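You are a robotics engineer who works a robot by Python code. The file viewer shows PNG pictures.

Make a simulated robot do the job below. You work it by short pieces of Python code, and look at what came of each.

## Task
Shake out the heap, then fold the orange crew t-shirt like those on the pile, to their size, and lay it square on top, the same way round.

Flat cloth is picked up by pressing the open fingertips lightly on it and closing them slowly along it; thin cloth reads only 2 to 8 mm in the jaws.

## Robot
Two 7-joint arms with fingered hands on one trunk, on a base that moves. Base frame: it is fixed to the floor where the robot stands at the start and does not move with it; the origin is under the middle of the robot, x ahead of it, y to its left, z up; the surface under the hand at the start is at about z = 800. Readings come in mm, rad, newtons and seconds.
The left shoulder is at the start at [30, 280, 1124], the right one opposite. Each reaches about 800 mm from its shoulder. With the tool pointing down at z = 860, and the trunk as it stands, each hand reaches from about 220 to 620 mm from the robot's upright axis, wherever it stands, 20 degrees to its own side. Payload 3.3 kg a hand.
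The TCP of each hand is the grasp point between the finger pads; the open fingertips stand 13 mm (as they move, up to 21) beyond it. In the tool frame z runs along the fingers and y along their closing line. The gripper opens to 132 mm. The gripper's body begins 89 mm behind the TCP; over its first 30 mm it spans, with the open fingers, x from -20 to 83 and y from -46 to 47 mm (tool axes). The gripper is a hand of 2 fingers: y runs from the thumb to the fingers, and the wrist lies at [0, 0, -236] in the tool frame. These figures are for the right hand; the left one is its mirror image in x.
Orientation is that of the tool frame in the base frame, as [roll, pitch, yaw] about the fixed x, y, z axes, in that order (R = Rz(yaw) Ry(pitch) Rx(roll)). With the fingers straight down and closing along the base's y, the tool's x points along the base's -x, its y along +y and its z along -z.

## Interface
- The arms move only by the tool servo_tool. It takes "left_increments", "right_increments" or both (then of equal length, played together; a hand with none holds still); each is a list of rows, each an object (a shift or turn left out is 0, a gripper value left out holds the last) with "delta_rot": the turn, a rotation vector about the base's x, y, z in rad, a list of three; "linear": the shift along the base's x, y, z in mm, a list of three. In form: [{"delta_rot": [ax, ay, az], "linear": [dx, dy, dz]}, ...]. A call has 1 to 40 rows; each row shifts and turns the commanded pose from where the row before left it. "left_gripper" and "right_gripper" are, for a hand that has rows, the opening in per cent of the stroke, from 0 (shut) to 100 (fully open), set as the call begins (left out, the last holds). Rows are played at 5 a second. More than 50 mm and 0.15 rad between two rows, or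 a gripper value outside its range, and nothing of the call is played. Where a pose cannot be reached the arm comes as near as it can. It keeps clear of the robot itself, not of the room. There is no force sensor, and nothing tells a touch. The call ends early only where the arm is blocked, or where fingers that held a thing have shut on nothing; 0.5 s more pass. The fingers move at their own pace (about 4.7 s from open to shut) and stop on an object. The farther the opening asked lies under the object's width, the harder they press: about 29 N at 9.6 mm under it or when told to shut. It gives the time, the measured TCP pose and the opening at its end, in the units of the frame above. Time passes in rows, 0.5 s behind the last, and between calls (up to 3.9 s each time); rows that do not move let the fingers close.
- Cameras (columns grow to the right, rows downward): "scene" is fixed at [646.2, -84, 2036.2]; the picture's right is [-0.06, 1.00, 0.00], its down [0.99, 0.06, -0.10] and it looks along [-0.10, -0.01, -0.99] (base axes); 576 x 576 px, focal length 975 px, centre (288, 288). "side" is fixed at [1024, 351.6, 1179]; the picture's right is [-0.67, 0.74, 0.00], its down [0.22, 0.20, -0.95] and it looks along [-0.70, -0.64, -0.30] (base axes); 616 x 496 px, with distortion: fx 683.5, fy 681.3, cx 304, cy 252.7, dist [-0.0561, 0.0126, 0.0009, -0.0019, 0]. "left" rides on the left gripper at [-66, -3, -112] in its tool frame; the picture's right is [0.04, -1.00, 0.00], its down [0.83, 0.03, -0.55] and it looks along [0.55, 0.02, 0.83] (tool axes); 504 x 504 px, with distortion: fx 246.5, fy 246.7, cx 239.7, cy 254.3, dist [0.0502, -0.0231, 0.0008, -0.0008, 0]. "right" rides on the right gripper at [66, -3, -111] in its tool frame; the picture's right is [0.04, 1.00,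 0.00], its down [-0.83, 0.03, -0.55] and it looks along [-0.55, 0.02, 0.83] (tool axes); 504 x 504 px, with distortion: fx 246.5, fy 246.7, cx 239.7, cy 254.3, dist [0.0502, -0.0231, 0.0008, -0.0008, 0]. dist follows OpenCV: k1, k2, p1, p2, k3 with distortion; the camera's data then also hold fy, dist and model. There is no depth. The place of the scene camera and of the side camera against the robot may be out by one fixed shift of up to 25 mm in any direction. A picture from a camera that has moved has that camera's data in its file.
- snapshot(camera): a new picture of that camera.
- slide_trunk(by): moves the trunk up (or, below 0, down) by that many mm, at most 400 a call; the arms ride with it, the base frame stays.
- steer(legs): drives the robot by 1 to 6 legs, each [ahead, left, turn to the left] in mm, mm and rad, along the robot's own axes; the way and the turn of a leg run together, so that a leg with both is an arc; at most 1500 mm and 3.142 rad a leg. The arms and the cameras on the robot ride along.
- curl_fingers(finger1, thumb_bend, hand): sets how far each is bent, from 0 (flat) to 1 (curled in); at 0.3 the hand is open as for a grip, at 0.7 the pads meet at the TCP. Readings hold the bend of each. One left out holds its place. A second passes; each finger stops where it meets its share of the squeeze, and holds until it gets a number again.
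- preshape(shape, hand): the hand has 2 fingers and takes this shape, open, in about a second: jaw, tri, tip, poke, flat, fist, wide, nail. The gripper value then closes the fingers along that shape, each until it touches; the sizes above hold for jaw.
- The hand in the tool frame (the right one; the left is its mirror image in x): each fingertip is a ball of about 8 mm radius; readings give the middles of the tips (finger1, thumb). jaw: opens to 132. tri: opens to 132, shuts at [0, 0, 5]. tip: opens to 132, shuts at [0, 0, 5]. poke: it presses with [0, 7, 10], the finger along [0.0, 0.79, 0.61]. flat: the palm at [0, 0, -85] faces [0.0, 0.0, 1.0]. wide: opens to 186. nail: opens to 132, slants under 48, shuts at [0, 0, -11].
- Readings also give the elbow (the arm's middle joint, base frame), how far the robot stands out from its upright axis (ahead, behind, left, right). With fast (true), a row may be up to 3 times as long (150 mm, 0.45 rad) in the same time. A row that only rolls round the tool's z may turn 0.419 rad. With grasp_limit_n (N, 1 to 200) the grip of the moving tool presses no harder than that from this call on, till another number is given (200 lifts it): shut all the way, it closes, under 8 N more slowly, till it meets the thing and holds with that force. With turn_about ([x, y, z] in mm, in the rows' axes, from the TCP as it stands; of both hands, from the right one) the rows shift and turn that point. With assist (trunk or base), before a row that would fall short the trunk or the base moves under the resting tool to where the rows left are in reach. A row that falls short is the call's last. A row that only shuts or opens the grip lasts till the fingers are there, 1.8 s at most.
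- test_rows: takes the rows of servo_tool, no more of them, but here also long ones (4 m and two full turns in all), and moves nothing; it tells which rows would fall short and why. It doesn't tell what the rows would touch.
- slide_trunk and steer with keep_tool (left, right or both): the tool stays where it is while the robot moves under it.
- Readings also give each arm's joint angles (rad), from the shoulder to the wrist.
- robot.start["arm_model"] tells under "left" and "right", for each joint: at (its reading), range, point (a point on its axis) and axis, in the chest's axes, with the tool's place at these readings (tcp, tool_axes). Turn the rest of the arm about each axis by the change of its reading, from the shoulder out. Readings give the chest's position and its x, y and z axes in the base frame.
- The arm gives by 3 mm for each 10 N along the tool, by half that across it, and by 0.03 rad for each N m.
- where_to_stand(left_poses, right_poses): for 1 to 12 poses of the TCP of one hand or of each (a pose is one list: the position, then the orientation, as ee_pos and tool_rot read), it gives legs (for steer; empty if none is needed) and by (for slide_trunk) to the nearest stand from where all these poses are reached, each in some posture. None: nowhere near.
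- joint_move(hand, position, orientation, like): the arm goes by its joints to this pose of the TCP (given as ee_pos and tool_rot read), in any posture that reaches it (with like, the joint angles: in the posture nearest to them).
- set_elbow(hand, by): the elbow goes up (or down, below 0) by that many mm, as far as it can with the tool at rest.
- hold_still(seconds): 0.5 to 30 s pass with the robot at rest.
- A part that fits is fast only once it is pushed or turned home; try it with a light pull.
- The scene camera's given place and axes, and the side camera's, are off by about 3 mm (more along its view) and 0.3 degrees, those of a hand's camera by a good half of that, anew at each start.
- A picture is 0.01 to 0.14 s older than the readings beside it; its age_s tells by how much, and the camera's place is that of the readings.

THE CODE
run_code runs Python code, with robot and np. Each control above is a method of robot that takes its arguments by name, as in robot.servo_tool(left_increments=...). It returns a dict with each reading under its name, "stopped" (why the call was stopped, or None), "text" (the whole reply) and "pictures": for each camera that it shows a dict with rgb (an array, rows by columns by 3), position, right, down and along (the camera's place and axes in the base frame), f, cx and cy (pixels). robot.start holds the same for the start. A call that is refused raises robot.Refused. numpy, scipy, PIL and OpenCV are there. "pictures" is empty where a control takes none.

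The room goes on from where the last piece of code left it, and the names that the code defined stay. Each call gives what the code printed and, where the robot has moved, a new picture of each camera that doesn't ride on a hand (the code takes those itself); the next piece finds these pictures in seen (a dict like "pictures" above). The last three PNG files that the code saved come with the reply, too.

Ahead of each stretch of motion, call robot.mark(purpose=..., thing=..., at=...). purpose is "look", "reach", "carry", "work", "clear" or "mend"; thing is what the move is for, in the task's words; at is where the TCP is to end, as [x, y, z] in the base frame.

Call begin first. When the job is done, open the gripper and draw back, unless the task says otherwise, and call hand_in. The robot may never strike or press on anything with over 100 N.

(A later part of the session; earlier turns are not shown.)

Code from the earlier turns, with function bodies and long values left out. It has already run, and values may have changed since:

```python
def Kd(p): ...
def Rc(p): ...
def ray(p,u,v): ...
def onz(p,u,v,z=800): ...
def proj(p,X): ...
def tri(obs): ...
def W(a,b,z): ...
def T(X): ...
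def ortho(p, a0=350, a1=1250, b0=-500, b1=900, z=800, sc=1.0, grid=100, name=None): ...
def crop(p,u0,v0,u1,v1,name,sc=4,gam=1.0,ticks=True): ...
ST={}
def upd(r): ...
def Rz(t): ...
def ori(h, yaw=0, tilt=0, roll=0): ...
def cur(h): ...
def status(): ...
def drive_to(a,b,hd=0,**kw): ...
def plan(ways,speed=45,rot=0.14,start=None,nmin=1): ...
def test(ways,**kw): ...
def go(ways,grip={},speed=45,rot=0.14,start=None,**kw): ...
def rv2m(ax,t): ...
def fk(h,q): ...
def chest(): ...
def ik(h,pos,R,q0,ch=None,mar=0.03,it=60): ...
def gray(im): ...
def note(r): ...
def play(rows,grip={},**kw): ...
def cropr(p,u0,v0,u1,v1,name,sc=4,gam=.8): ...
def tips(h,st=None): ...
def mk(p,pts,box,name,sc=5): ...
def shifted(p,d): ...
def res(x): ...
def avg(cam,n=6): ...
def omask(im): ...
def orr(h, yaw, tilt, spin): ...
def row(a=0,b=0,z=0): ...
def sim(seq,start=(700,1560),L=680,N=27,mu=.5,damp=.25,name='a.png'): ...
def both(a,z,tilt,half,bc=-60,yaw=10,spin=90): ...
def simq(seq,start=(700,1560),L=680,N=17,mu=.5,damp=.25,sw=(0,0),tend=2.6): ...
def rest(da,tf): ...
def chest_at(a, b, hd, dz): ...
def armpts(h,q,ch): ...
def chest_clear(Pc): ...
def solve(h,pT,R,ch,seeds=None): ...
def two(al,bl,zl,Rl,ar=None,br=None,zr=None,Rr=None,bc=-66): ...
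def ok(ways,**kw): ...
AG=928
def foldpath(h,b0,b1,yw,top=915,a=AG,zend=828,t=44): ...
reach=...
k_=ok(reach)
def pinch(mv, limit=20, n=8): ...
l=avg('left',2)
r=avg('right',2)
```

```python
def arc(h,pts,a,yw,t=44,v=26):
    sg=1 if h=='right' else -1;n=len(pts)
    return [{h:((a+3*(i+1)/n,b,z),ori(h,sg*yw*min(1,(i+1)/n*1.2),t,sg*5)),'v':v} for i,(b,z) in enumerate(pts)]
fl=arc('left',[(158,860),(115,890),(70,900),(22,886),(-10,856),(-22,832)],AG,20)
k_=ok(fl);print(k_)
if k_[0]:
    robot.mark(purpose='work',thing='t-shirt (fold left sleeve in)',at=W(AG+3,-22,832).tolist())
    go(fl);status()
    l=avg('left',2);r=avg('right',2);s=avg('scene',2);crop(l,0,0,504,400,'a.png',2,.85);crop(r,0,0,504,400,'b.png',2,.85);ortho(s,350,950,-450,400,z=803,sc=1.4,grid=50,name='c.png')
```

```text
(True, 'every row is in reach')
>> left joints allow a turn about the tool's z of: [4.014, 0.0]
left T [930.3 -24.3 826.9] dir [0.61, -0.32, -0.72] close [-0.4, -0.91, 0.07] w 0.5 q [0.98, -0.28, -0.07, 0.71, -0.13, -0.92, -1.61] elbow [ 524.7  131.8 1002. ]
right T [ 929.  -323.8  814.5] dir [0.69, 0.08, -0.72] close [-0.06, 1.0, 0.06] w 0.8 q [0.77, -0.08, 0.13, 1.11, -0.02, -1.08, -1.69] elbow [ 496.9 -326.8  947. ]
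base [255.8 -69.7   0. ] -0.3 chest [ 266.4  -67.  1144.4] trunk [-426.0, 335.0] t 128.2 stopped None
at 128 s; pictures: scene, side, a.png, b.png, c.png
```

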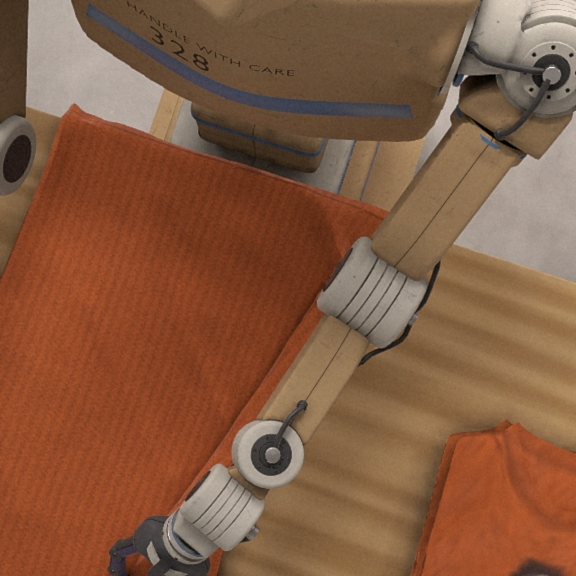

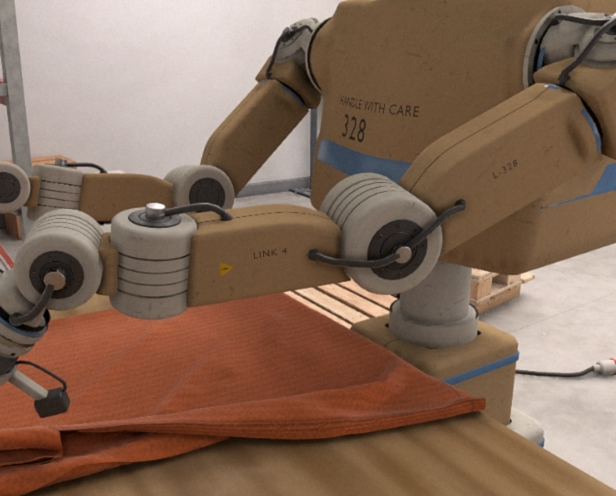

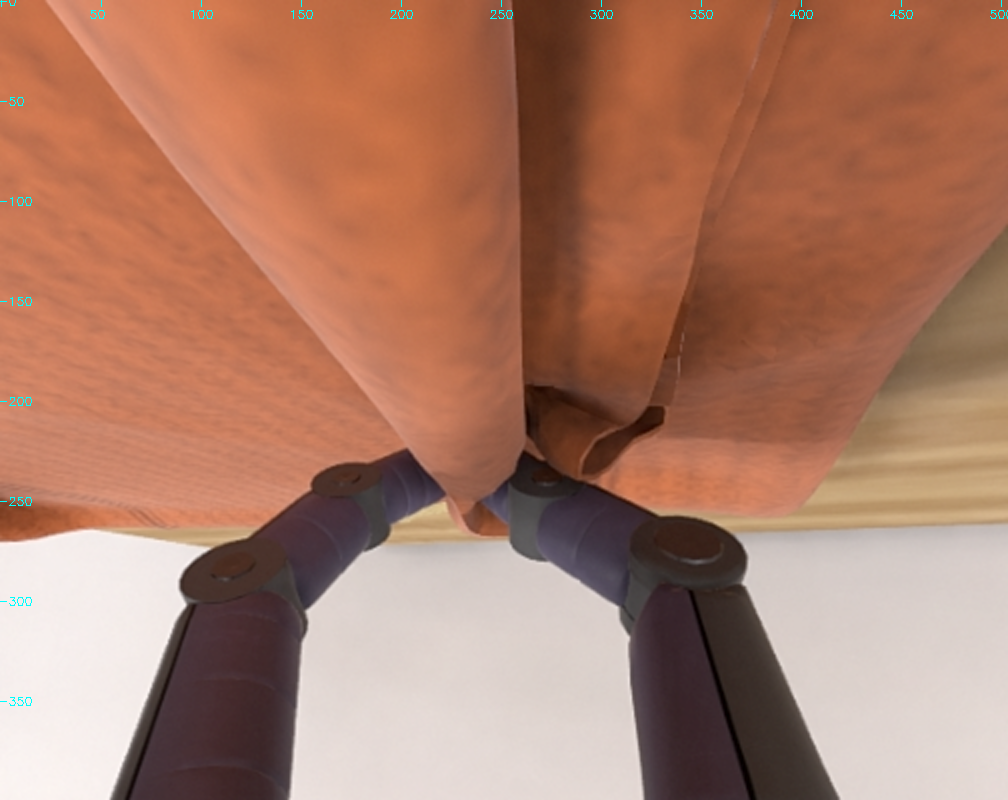

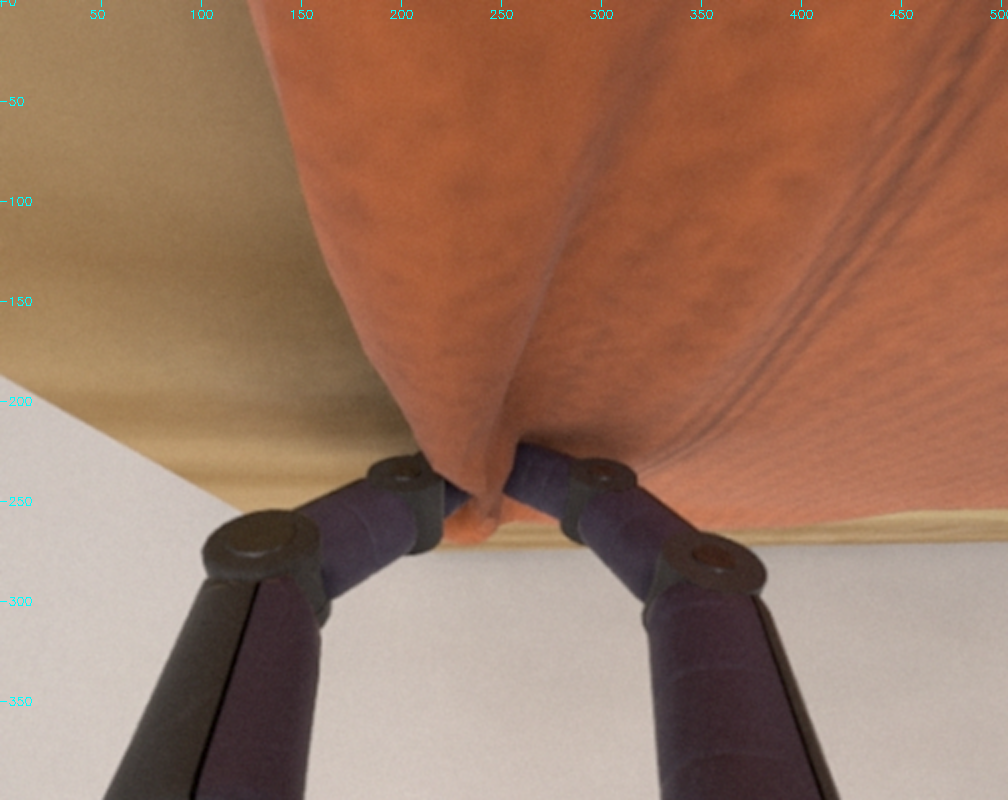

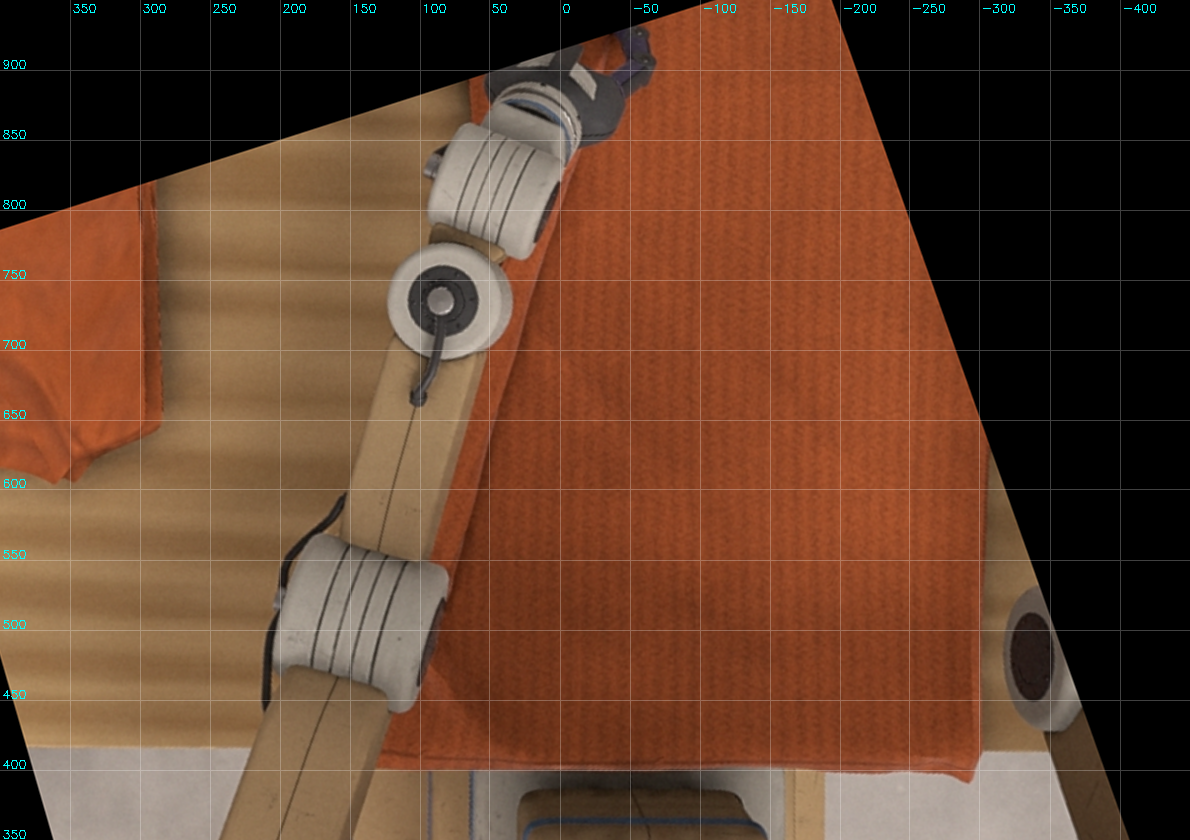

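```python
for z in (805,812):print(z,[T(onz(l,u,v,z))[:2] for u,v in [(400,254),(415,236),(432,206),(470,147),(503,111)]])
sd=avg('side',2);print([T(onz(sd,u,v,803))[:2] for u,v in [(0,492),(100,471),(200,447),(484,409)]])
crop(sd,0,340,520,496,'a.png',2.6,.7)
```

```text
805 [array([1077.9,   65. ]), array([1021.8,   67.5]), array([967.8,  66.4]), array([917.9,  66.7]), array([902.2,  69.3])]
812 [array([1045.7,   60.9]), array([996.6,  63.1]), array([949.4,  62.1]), array([905.6,  62.3]), array([892. ,  64.6])]
[array([858.4,  49.2]), array([777.5,  64.7]), array([687.2,  77.7]), array([413.6, 174.7])]
at 128 s; pictures: a.png
```

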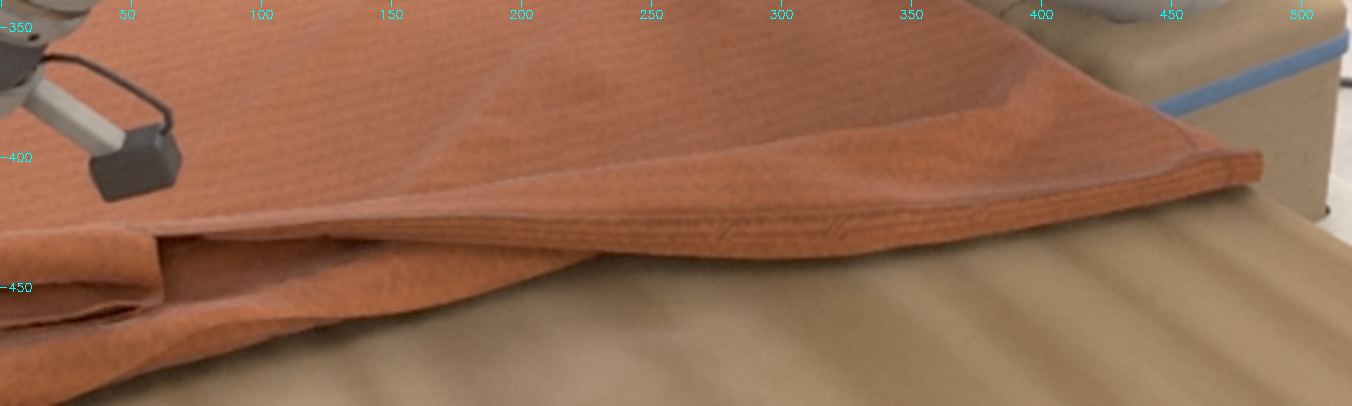

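```python
play({'left':[row(0,4,-2)]})
robot.mark(purpose='clear',thing='t-shirt',at=W(740,130,1020).tolist())
o=[{'left':(None,None),'n':3},{'left':((912,-16,870),None),'v':16},{'left':((740,130,1020),ori('left',-15,22))}]
k_=ok(o);print(k_)
if k_[0]:
    go(o,grip={'left':24});status()
    l=avg('left',3);s=avg('scene',2);ortho(l,650,1150,-450,350,z=808,sc=1.6,grid=50,name='a.png');ortho(s,350,950,-450,400,z=803,sc=1.4,grid=50,name='c.png')
```

```text
>> left joints allow a turn about the tool's z of: [4.014, 0.0]
(True, 'every row is in reach')
>> left joints allow a turn about the tool's z of: [4.189, -1.92]
left T [ 739.5  130.6 1020.2] dir [0.36, -0.1, -0.93] close [-0.26, -0.97, 0.0] w 33.0 q [2.2, 0.49, -1.8, 1.71, -1.33, 0.2, 0.99] elbow [ 511.4  326.7 1289. ]
right T [ 928.7 -323.4  814.5] dir [0.69, 0.09, -0.72] close [-0.06, 1.0, 0.06] w 0.8 q [0.77, -0.08, 0.13, 1.1, -0.02, -1.07, -1.69] elbow [ 496.9 -326.8  947. ]
base [255.8 -69.7   0. ] -0.3 chest [ 266.   -66.2 1144.8] trunk [-426.0, 335.0] t 135.1 stopped None
at 135 s; pictures: scene, side, a.png, c.png
```

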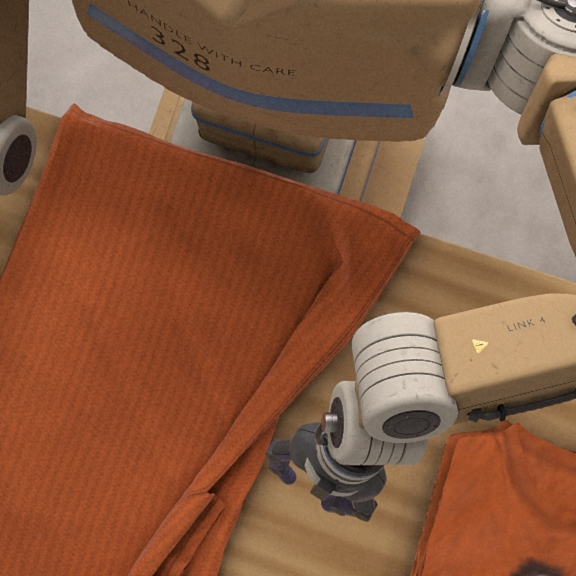

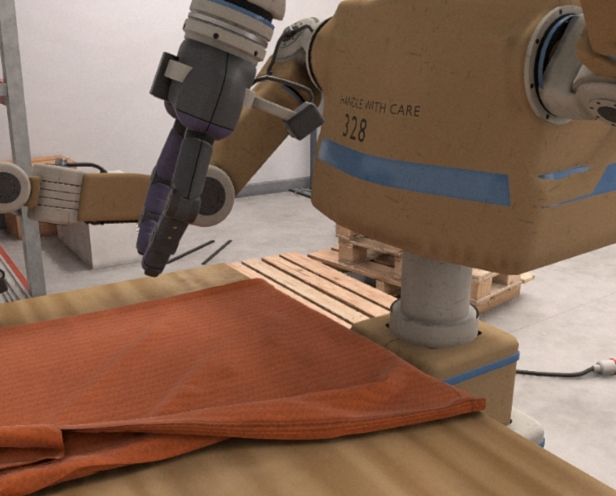

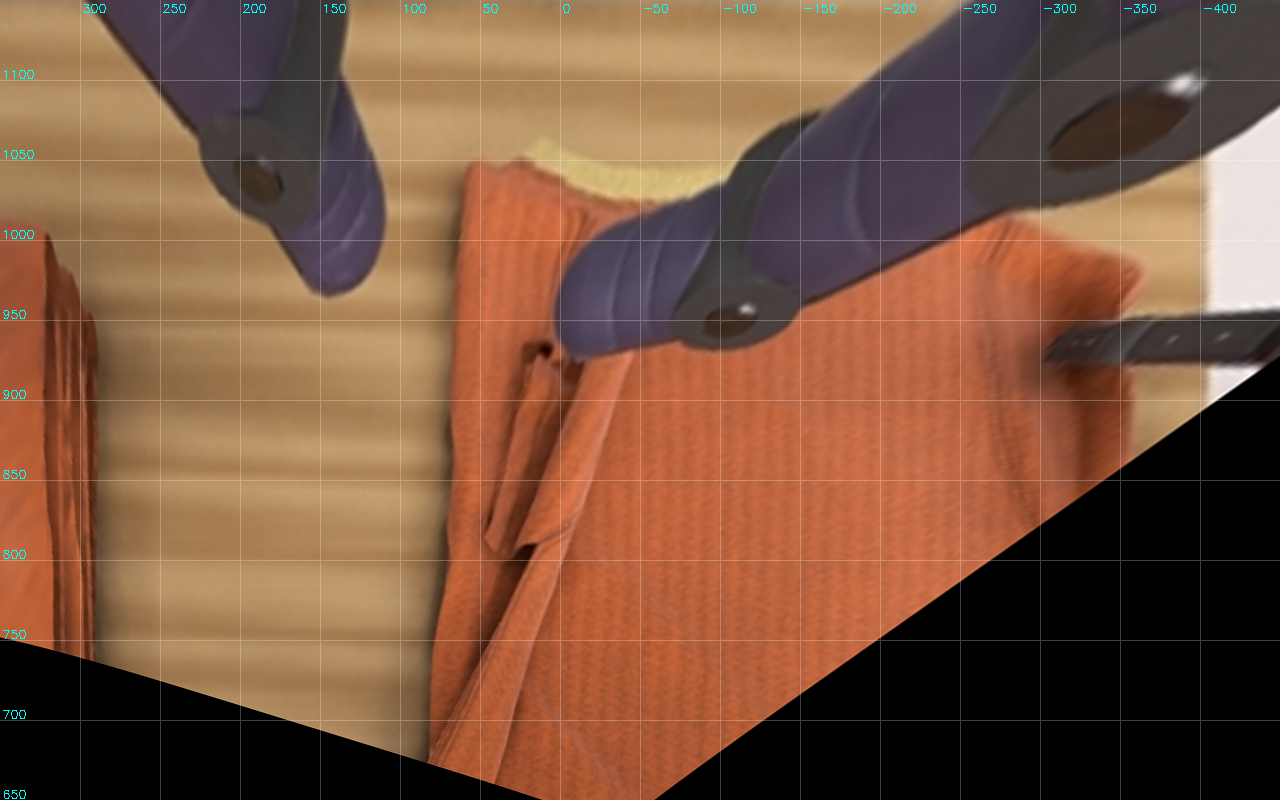

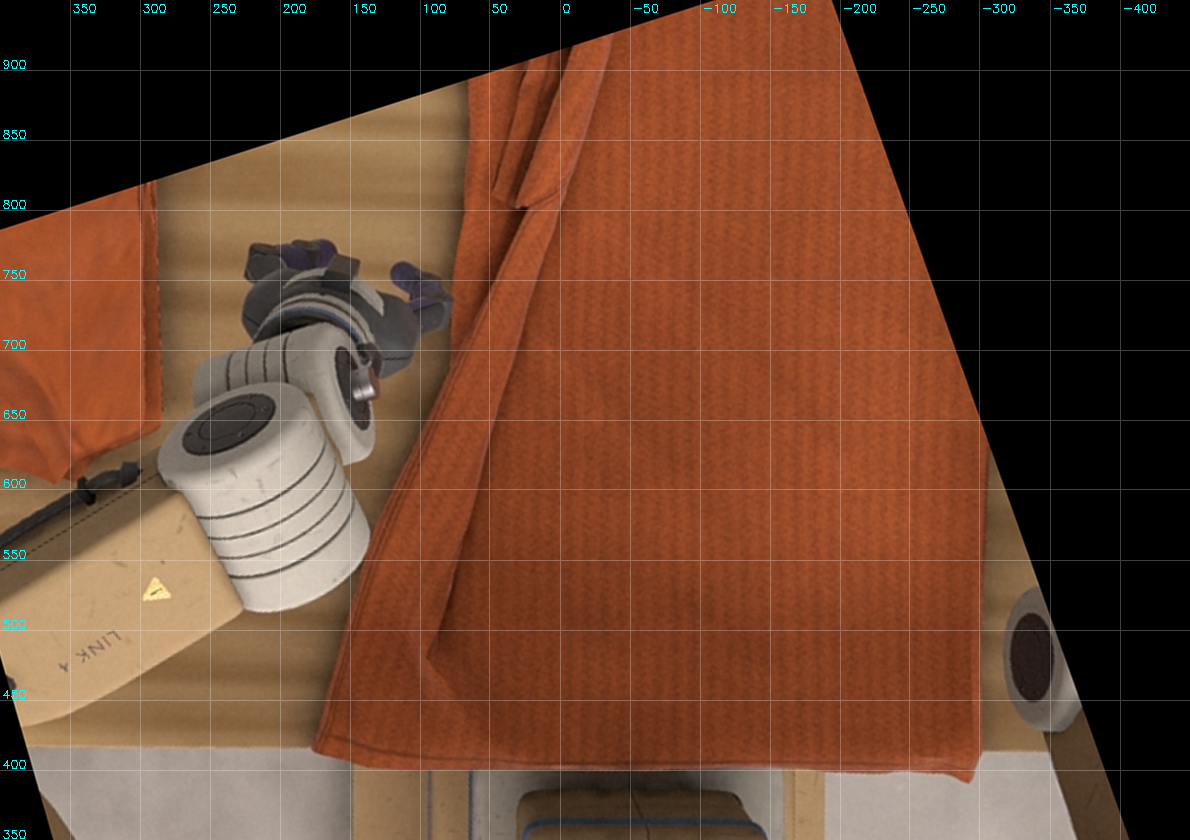

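```python
fr=arc('right',[(-295,862),(-250,895),(-202,906),(-154,892),(-122,860),(-109,832)],AG,22)
k_=ok(fr);print(k_)
if k_[0]:
    robot.mark(purpose='work',thing='t-shirt (fold right sleeve in)',at=W(AG+3,-109,830).tolist())
    go(fr);status()
    l=avg('left',2);r=avg('right',2);s=avg('scene',2);crop(r,0,0,504,400,'b.png',2,.85);ortho(s,350,950,-450,400,z=803,sc=1.4,grid=50,name='c.png')
```

```text
(True, 'every row is in reach')
>> right joints allow a turn about the tool's z of: [0.0, -3.84]
left T [ 739.9  131.1 1020. ] dir [0.36, -0.1, -0.93] close [-0.26, -0.97, 0.0] w 33.0 q [2.2, 0.5, -1.8, 1.72, -1.33, 0.2, 0.99] elbow [ 510.2  327.4 1289. ]
right T [ 930.8 -108.4  827.5] dir [0.6, 0.34, -0.72] close [-0.43, 0.9, 0.06] w 0.3 q [0.99, -0.27, -0.05, 0.69, -0.15, -0.92, -1.63] elbow [ 525.7 -266.7 1004. ]
base [255.8 -69.7   0. ] -0.3 chest [ 267.5  -65.7 1144.7] trunk [-426.0, 335.0] t 139.1 stopped None
at 139 s; pictures: scene, side, b.png, c.png
```

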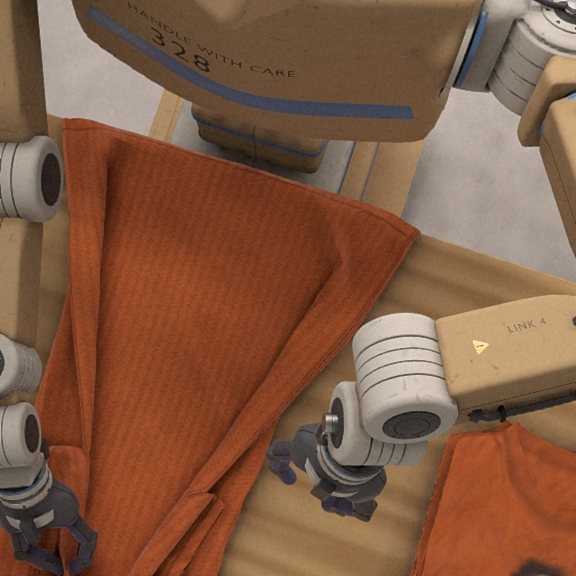

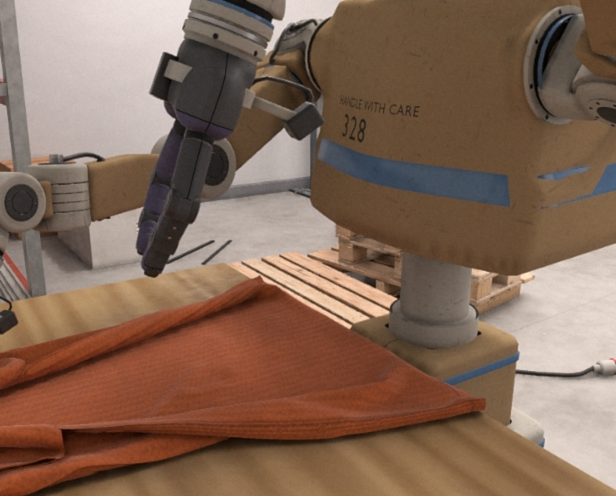

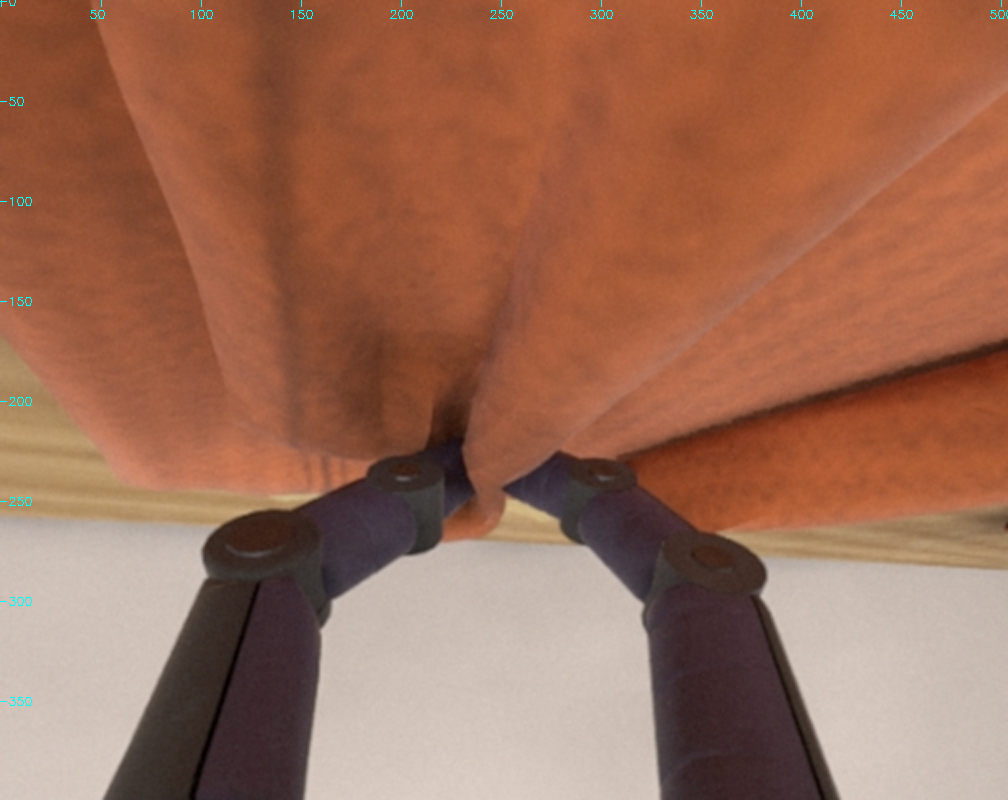

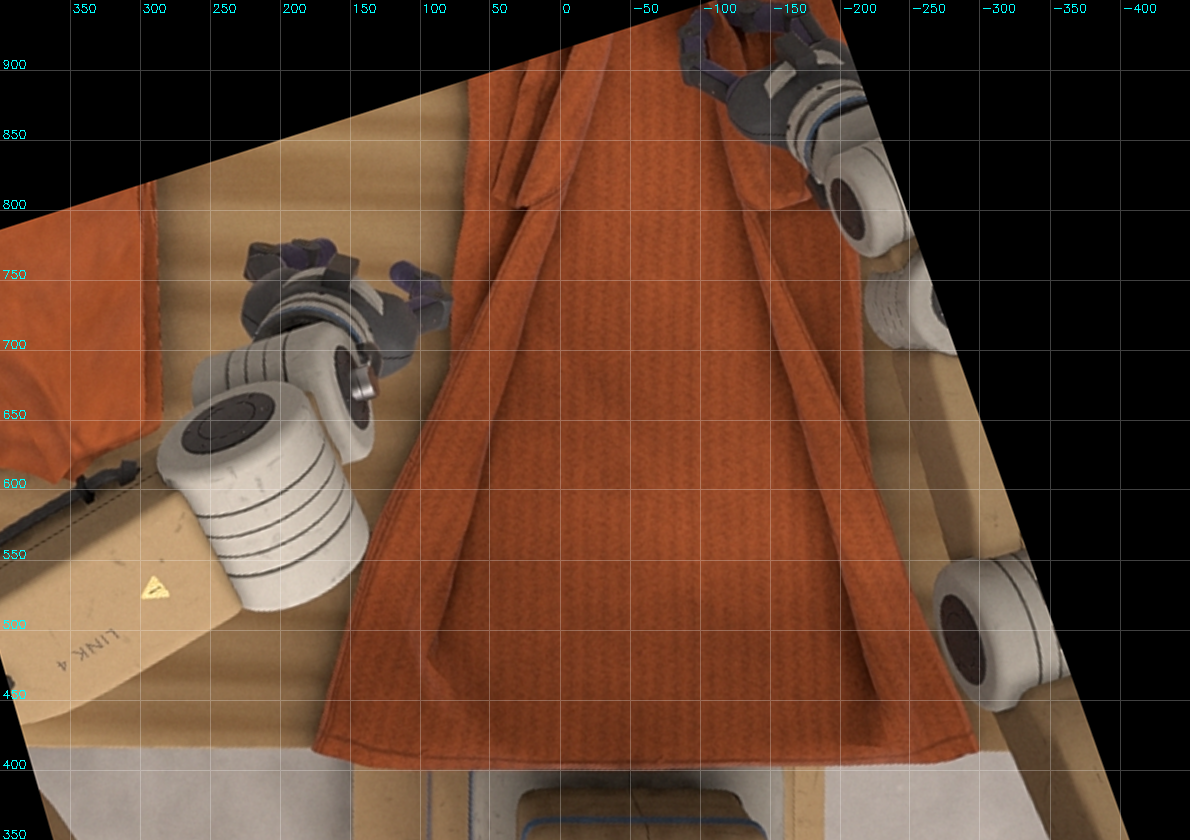

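```python
for z in (805,812):print(z,[T(onz(r,u,v,z))[:2] for u,v in [(60,238),(45,218),(20,188),(1,167)]])
```

```text
805 [array([1043.8, -202.4]), array([ 999.7, -203.7]), array([ 960., -206.]), array([ 941.9, -207.6])]
812 [array([1017. , -198.1]), array([ 978.2, -199.3]), array([ 943.3, -201.3]), array([ 927.4, -202.7])]
at 139 s; pictures: none, as the robot has not moved
```

```python
robot.mark(purpose='clear',thing='t-shirt',at=W(740,-262,1020).tolist())
o=[{'right':(None,None),'n':3},{'right':((912,-112,872),None),'v':16},{'right':((740,-262,1020),ori('right',15,22))}]
k_=ok(o);print(k_)
if k_[0]:
    go(o,grip={'right':24})
    robot.mark(purpose='reach',thing='t-shirt hem corners',at=W(615,131,1020).tolist())
    note(drive_to(130,-66));status()
    l=avg('left',3);r=avg('right',3);s=avg('scene',3);ortho(l,650,1150,-450,350,z=808,sc=1.4,grid=50,name='a.png');ortho(r,650,1150,-450,350,z=808,sc=1.4,grid=50,name='b.png');ortho(s,350,950,-450,400,z=805,sc=1.4,grid=50,name='c.png')
```

```text
(True, 'every row is in reach')
>> right joints allow a turn about the tool's z of: [1.92, -4.189]
left T [ 617.5  134.3 1019.8] dir [0.36, -0.1, -0.93] close [-0.26, -0.97, -0.0] w 33.0 q [2.21, 0.49, -1.81, 1.72, -1.32, 0.2, 1.0] elbow [ 387.4  330.7 1290. ]
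right T [ 618.3 -258.4 1019.8] dir [0.36, 0.1, -0.93] close [-0.26, 0.97, -0.0] w 31.7 q [2.17, 0.49, -1.76, 1.7, -1.36, 0.18, 0.98] elbow [ 391.  -456.5 1284. ]
base [130.7 -62.6   0. ] 0.3 chest [ 145.1  -63.2 1144.5] trunk [-426.0, 335.0] t 147.3 stopped None
at 147 s; pictures: scene, side, a.png, b.png, c.png
```

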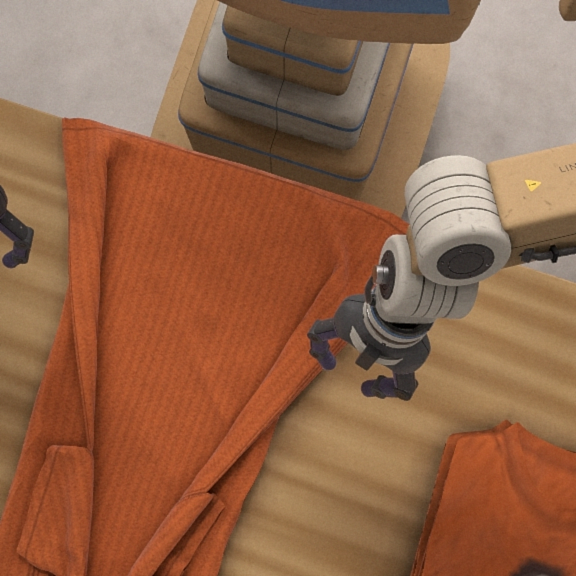

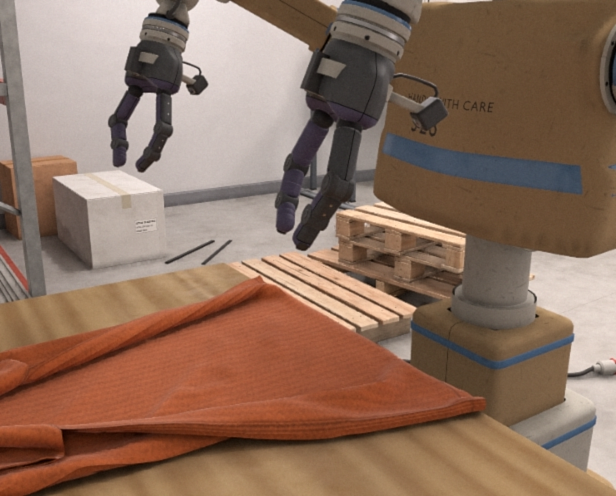

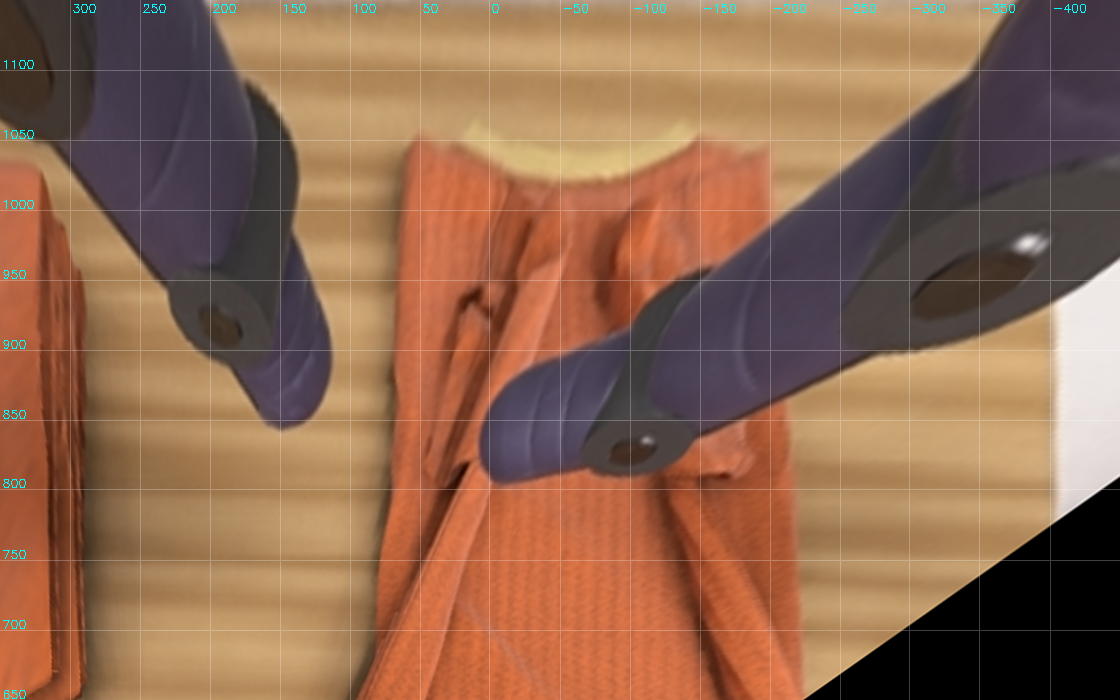

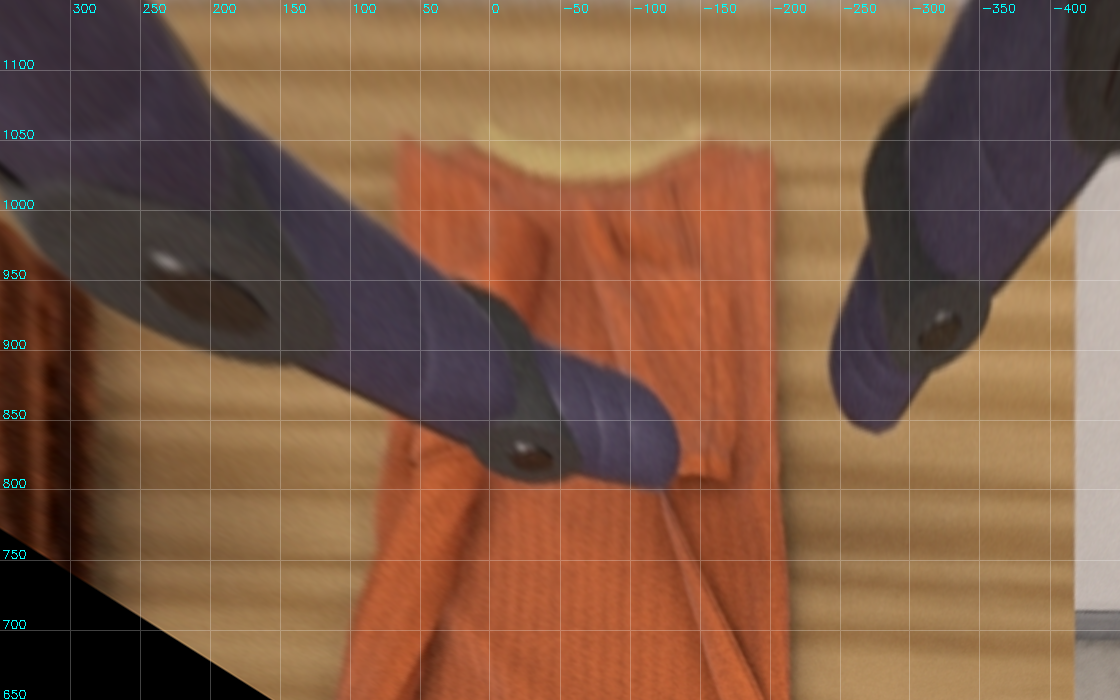

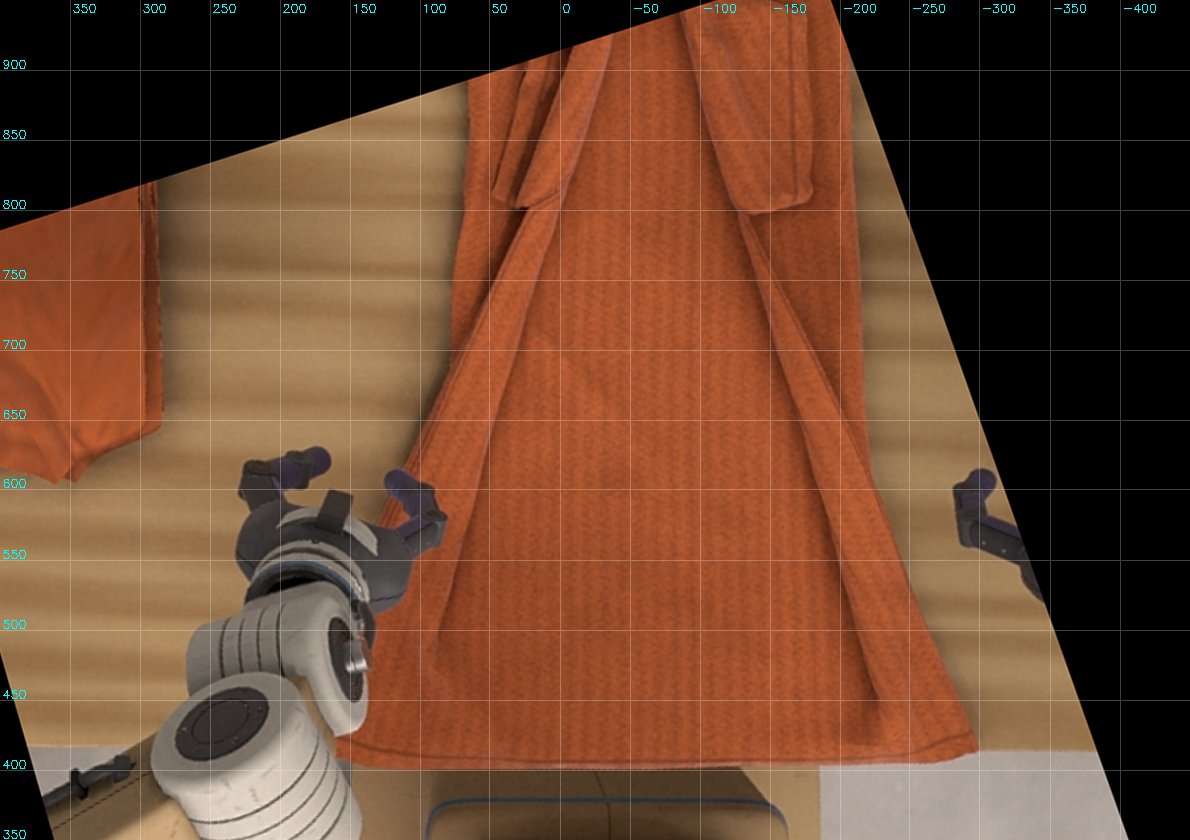

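```python
def LR(pl,ol,pr,orr_,**kw): return dict({'left':(pl,None if ol is None else ori('left',*ol)),'right':(pr,None if orr_ is None else ori('right',*orr_))},**kw)
reach=[LR((445,156,880),(-12,0,-3),(445,-275,880),(15,0,3)),LR((435,156,835),None,(435,-275,835),None,v=25),LR((435,156,814),None,(435,-275,814),None,v=7)]
def foldh(rl): return [LR((428,125,855),(-10,0,-8),(426,-250,855),(12,0,8),v=22),LR((415,72,872),(-4,0,-rl*.6),(411,-203,870),(5,0,rl*.6),v=22),LR((407,25,850),(2,0,-rl),(402,-162,848),(0,0,rl),v=22),LR((405,8,824),None,(400,-147,824),None,v=15)]
print(ok(reach))
for rl in (15,30,45): print(rl,ok(reach+foldh(rl)))
```

```text
(True, 'every row is in reach')
15 (True, 'every row is in reach')
30 (True, 'every row is in reach')
45 (True, 'every row is in reach')
at 147 s; pictures: scene, side
```

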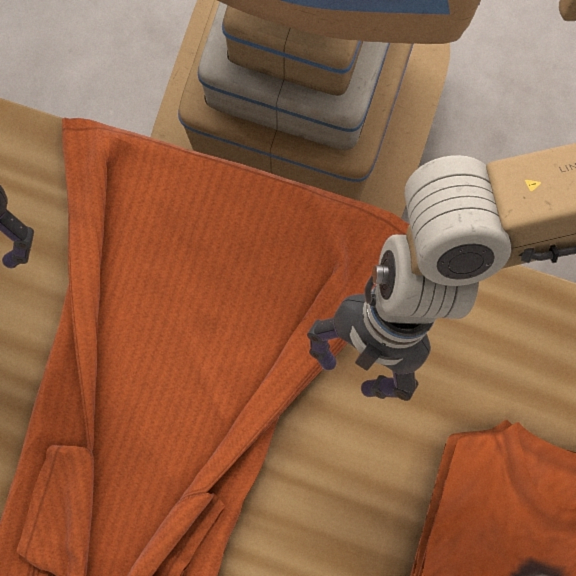

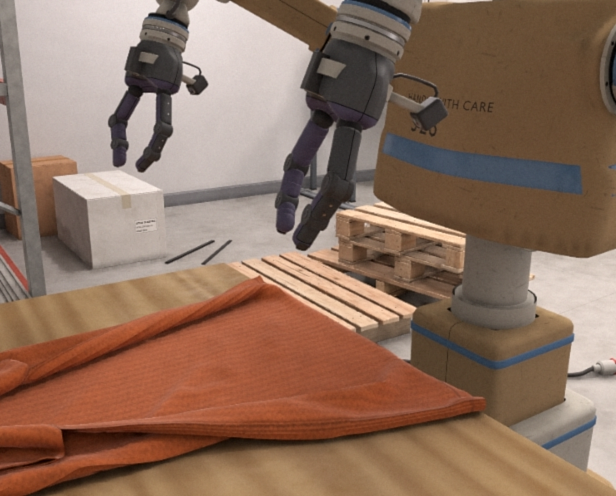

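```python
robot.mark(purpose='reach',thing='t-shirt hem corners',at=W(435,156,814).tolist())
go(reach,grip={'left':33,'right':33});status();print([T(x) for h in('left','right') for x in tips(h)])
l=avg('left',2);r=avg('right',2);crop(l,60,60,440,380,'a.png',2.2,.85);crop(r,60,60,440,380,'b.png',2.2,.85)
```

```text
>> left joints allow a turn about the tool's z of: [4.363, -1.571] | right joints allow a turn about the tool's z of: [1.571, -4.363]
left T [434.  156.1 815.4] dir [-0.01, -0.05, -1.0] close [-0.21, -0.98, 0.05] w 44.7 q [1.87, 0.58, -2.03, 2.23, -1.14, -0.01, 1.38] elbow [ 412.2  354.7 1198. ]
right T [ 434.  -274.8  815.6] dir [-0.01, 0.05, -1.0] close [-0.26, 0.97, 0.05] w 43.7 q [1.88, 0.55, -2.04, 2.22, -1.13, -0.01, 1.36] elbow [ 416.1 -473.8 1201. ]
base [130.9 -62.7   0. ] 0.3 chest [ 144.2  -63.2 1144.7] trunk [-426.0, 335.0] t 149.5 stopped None
[array([427. , 125.8, 812.1]), array([439.9, 185.6, 809.8]), array([ 426.4, -246.1,  811.7]), array([ 441.8, -304.6,  808.6])]
at 150 s; pictures: scene, side, a.png, b.png
```

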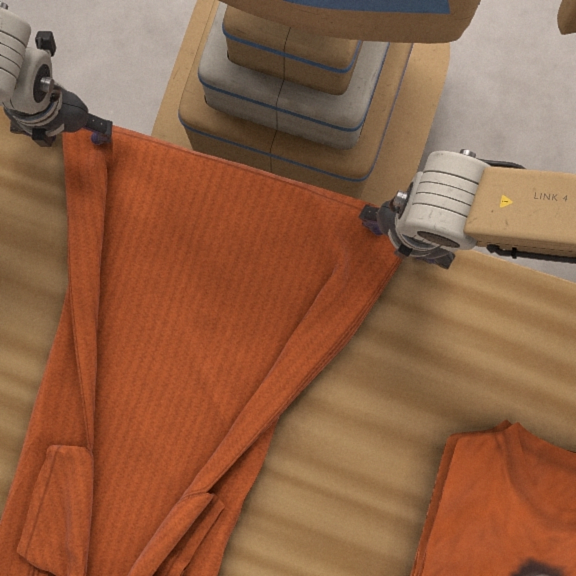

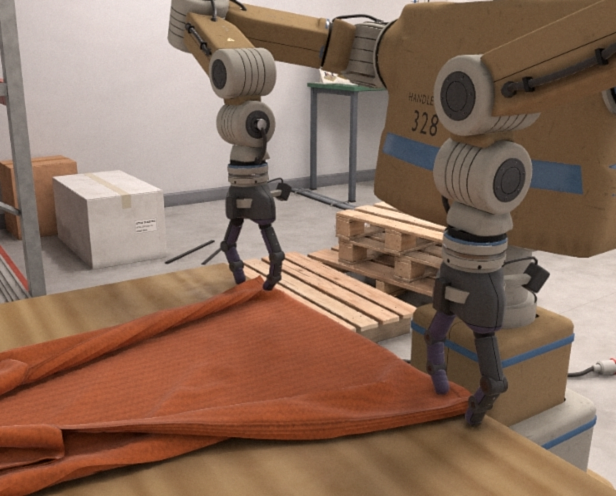

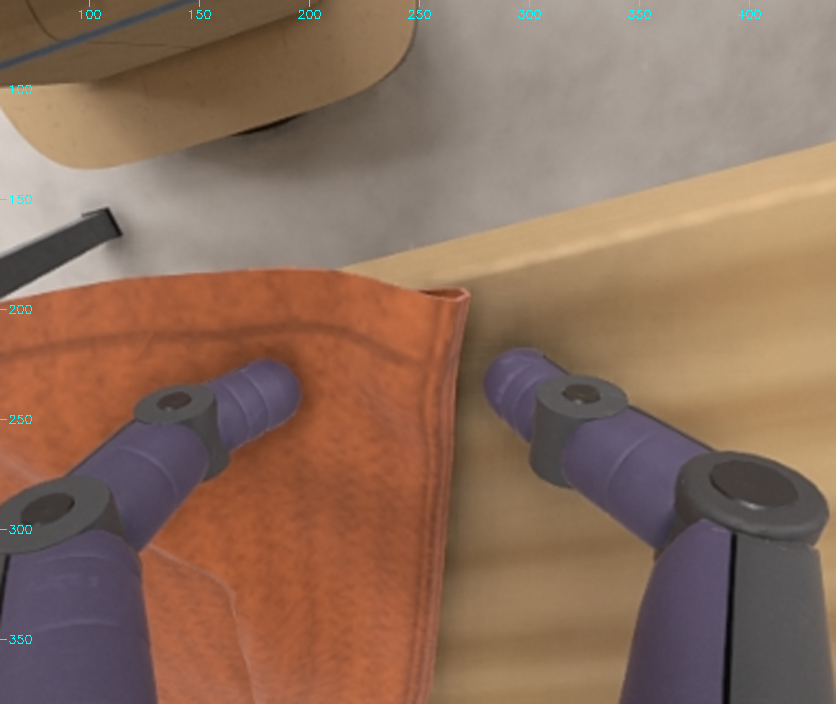

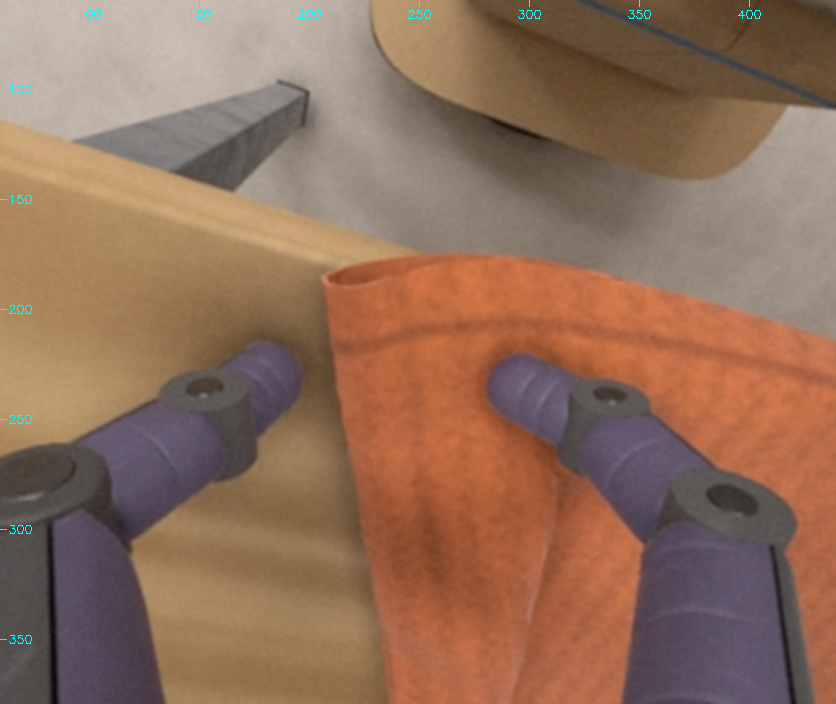

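```python
pinch({'left':(-2,-11,-1.5),'right':(-3,11,-1.5)});status();print(ST['left_fingertips'],ST['right_fingertips'])
l=avg('left',2);r=avg('right',2);crop(l,60,60,440,380,'a.png',2.2,.85);crop(r,60,60,440,380,'b.png',2.2,.85)
```

```text
>> left joints allow a turn about the tool's z of: [4.363, -1.571] | right joints allow a turn about the tool's z of: [1.571, -4.363]
left T [433.1 146.1 814.8] dir [-0.01, -0.04, -1.0] close [-0.21, -0.98, 0.05] w 13.0 q [1.86, 0.54, -2.02, 2.22, -1.14, -0.01, 1.42] elbow [ 417.9  344.8 1198. ]
right T [ 432.5 -264.4  815.5] dir [-0.01, 0.05, -1.0] close [-0.26, 0.97, 0.05] w 0.3 q [1.87, 0.51, -2.02, 2.22, -1.13, -0.01, 1.4] elbow [ 420.9 -464.3 1200. ]
base [130.9 -62.7   0. ] 0.3 chest [ 143.8  -63.  1144.6] trunk [-426.0, 335.0] t 152.2 stopped None
[[-0.2, 18.7, 4.4], [0.4, -9.2, 4.6]] [[0.8, 4.6, 5.2], [-0.1, -12.7, 4.4]]
at 153 s; pictures: scene, side, a.png, b.png
```

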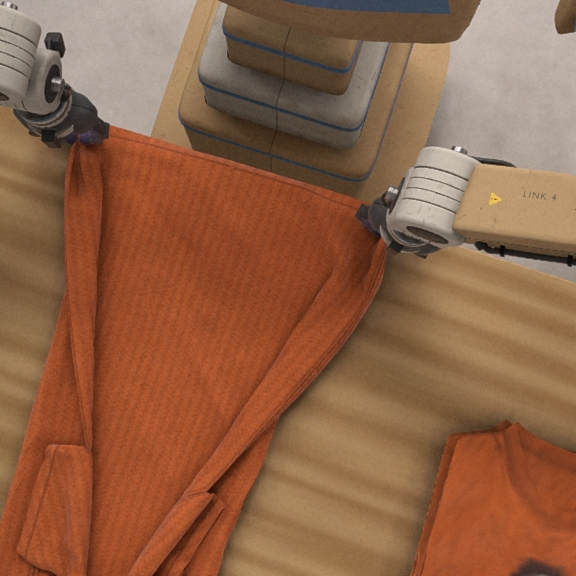

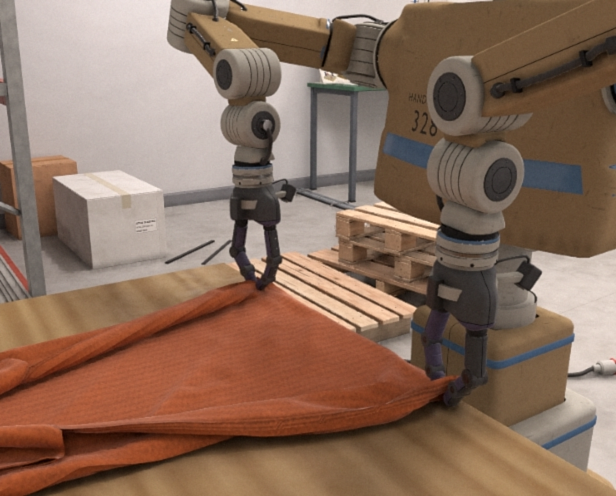

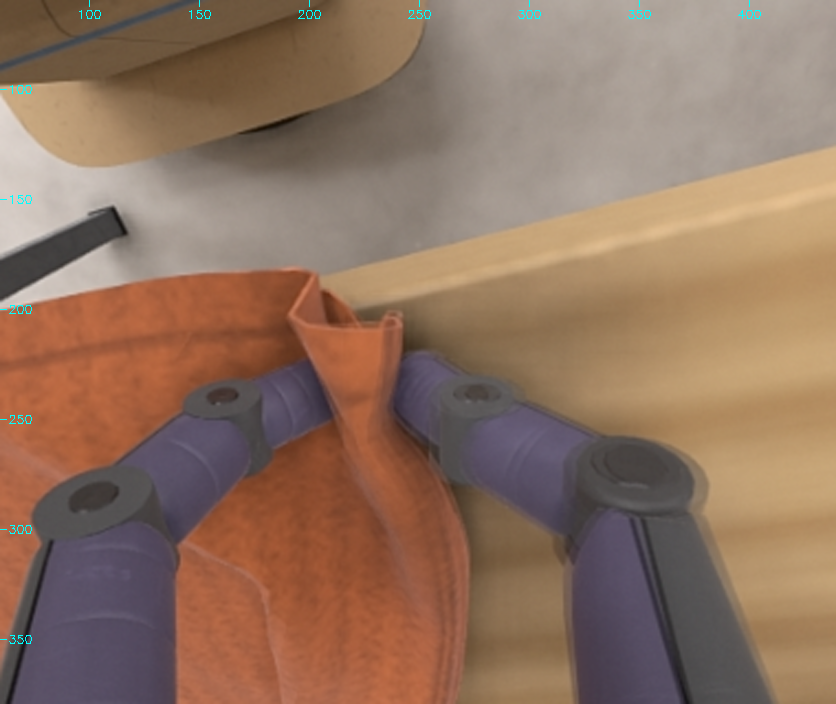

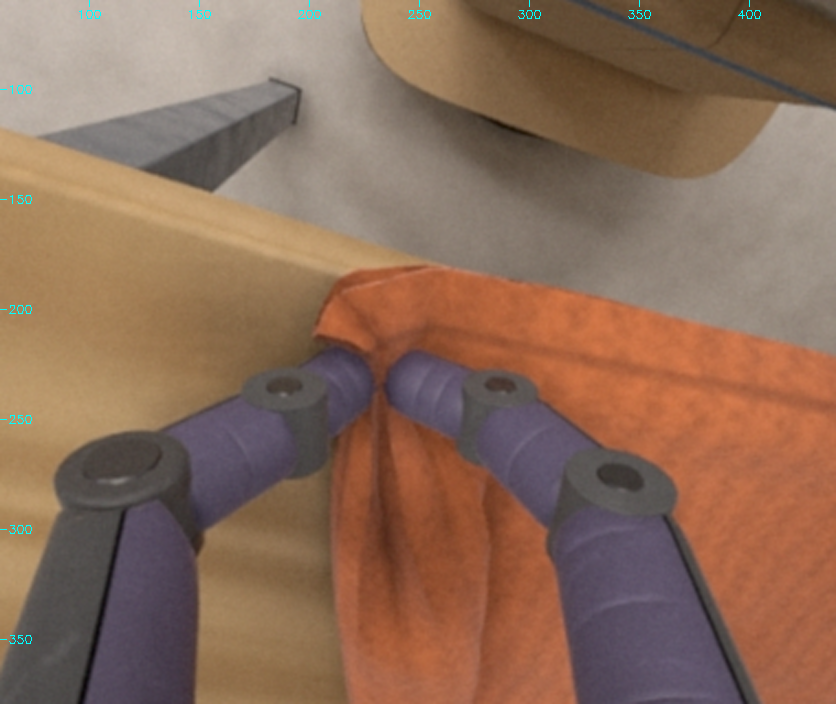

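```python
fh=foldh(30)
robot.mark(purpose='work',thing='t-shirt (fold the sides in at the hem)',at=W(405,8,824).tolist())
go(fh[:1]);status()
l=avg('left',2);r=avg('right',2);crop(l,60,60,440,380,'a.png',2.2,.85);crop(r,60,60,440,380,'b.png',2.2,.85)
```

```text
>> left joints allow a turn about the tool's z of: [4.363, -1.396] | right joints allow a turn about the tool's z of: [1.571, -4.363]
left T [426.6 124.2 852.1] dir [-0.02, -0.14, -0.99] close [-0.17, -0.97, 0.14] w 6.2 q [1.93, 0.6, -1.93, 2.29, -1.12, 0.08, 1.5] elbow [ 405.9  359.3 1215. ]
right T [ 425.2 -249.8  852.5] dir [-0.03, 0.14, -0.99] close [-0.21, 0.97, 0.14] w 0.0 q [1.94, 0.59, -1.94, 2.28, -1.12, 0.1, 1.46] elbow [ 406.3 -483.6 1217. ]
base [130.9 -62.7   0. ] 0.3 chest [ 144.4  -63.1 1144.5] trunk [-426.0, 335.0] t 154.8 stopped None
at 155 s; pictures: scene, side, a.png, b.png
```

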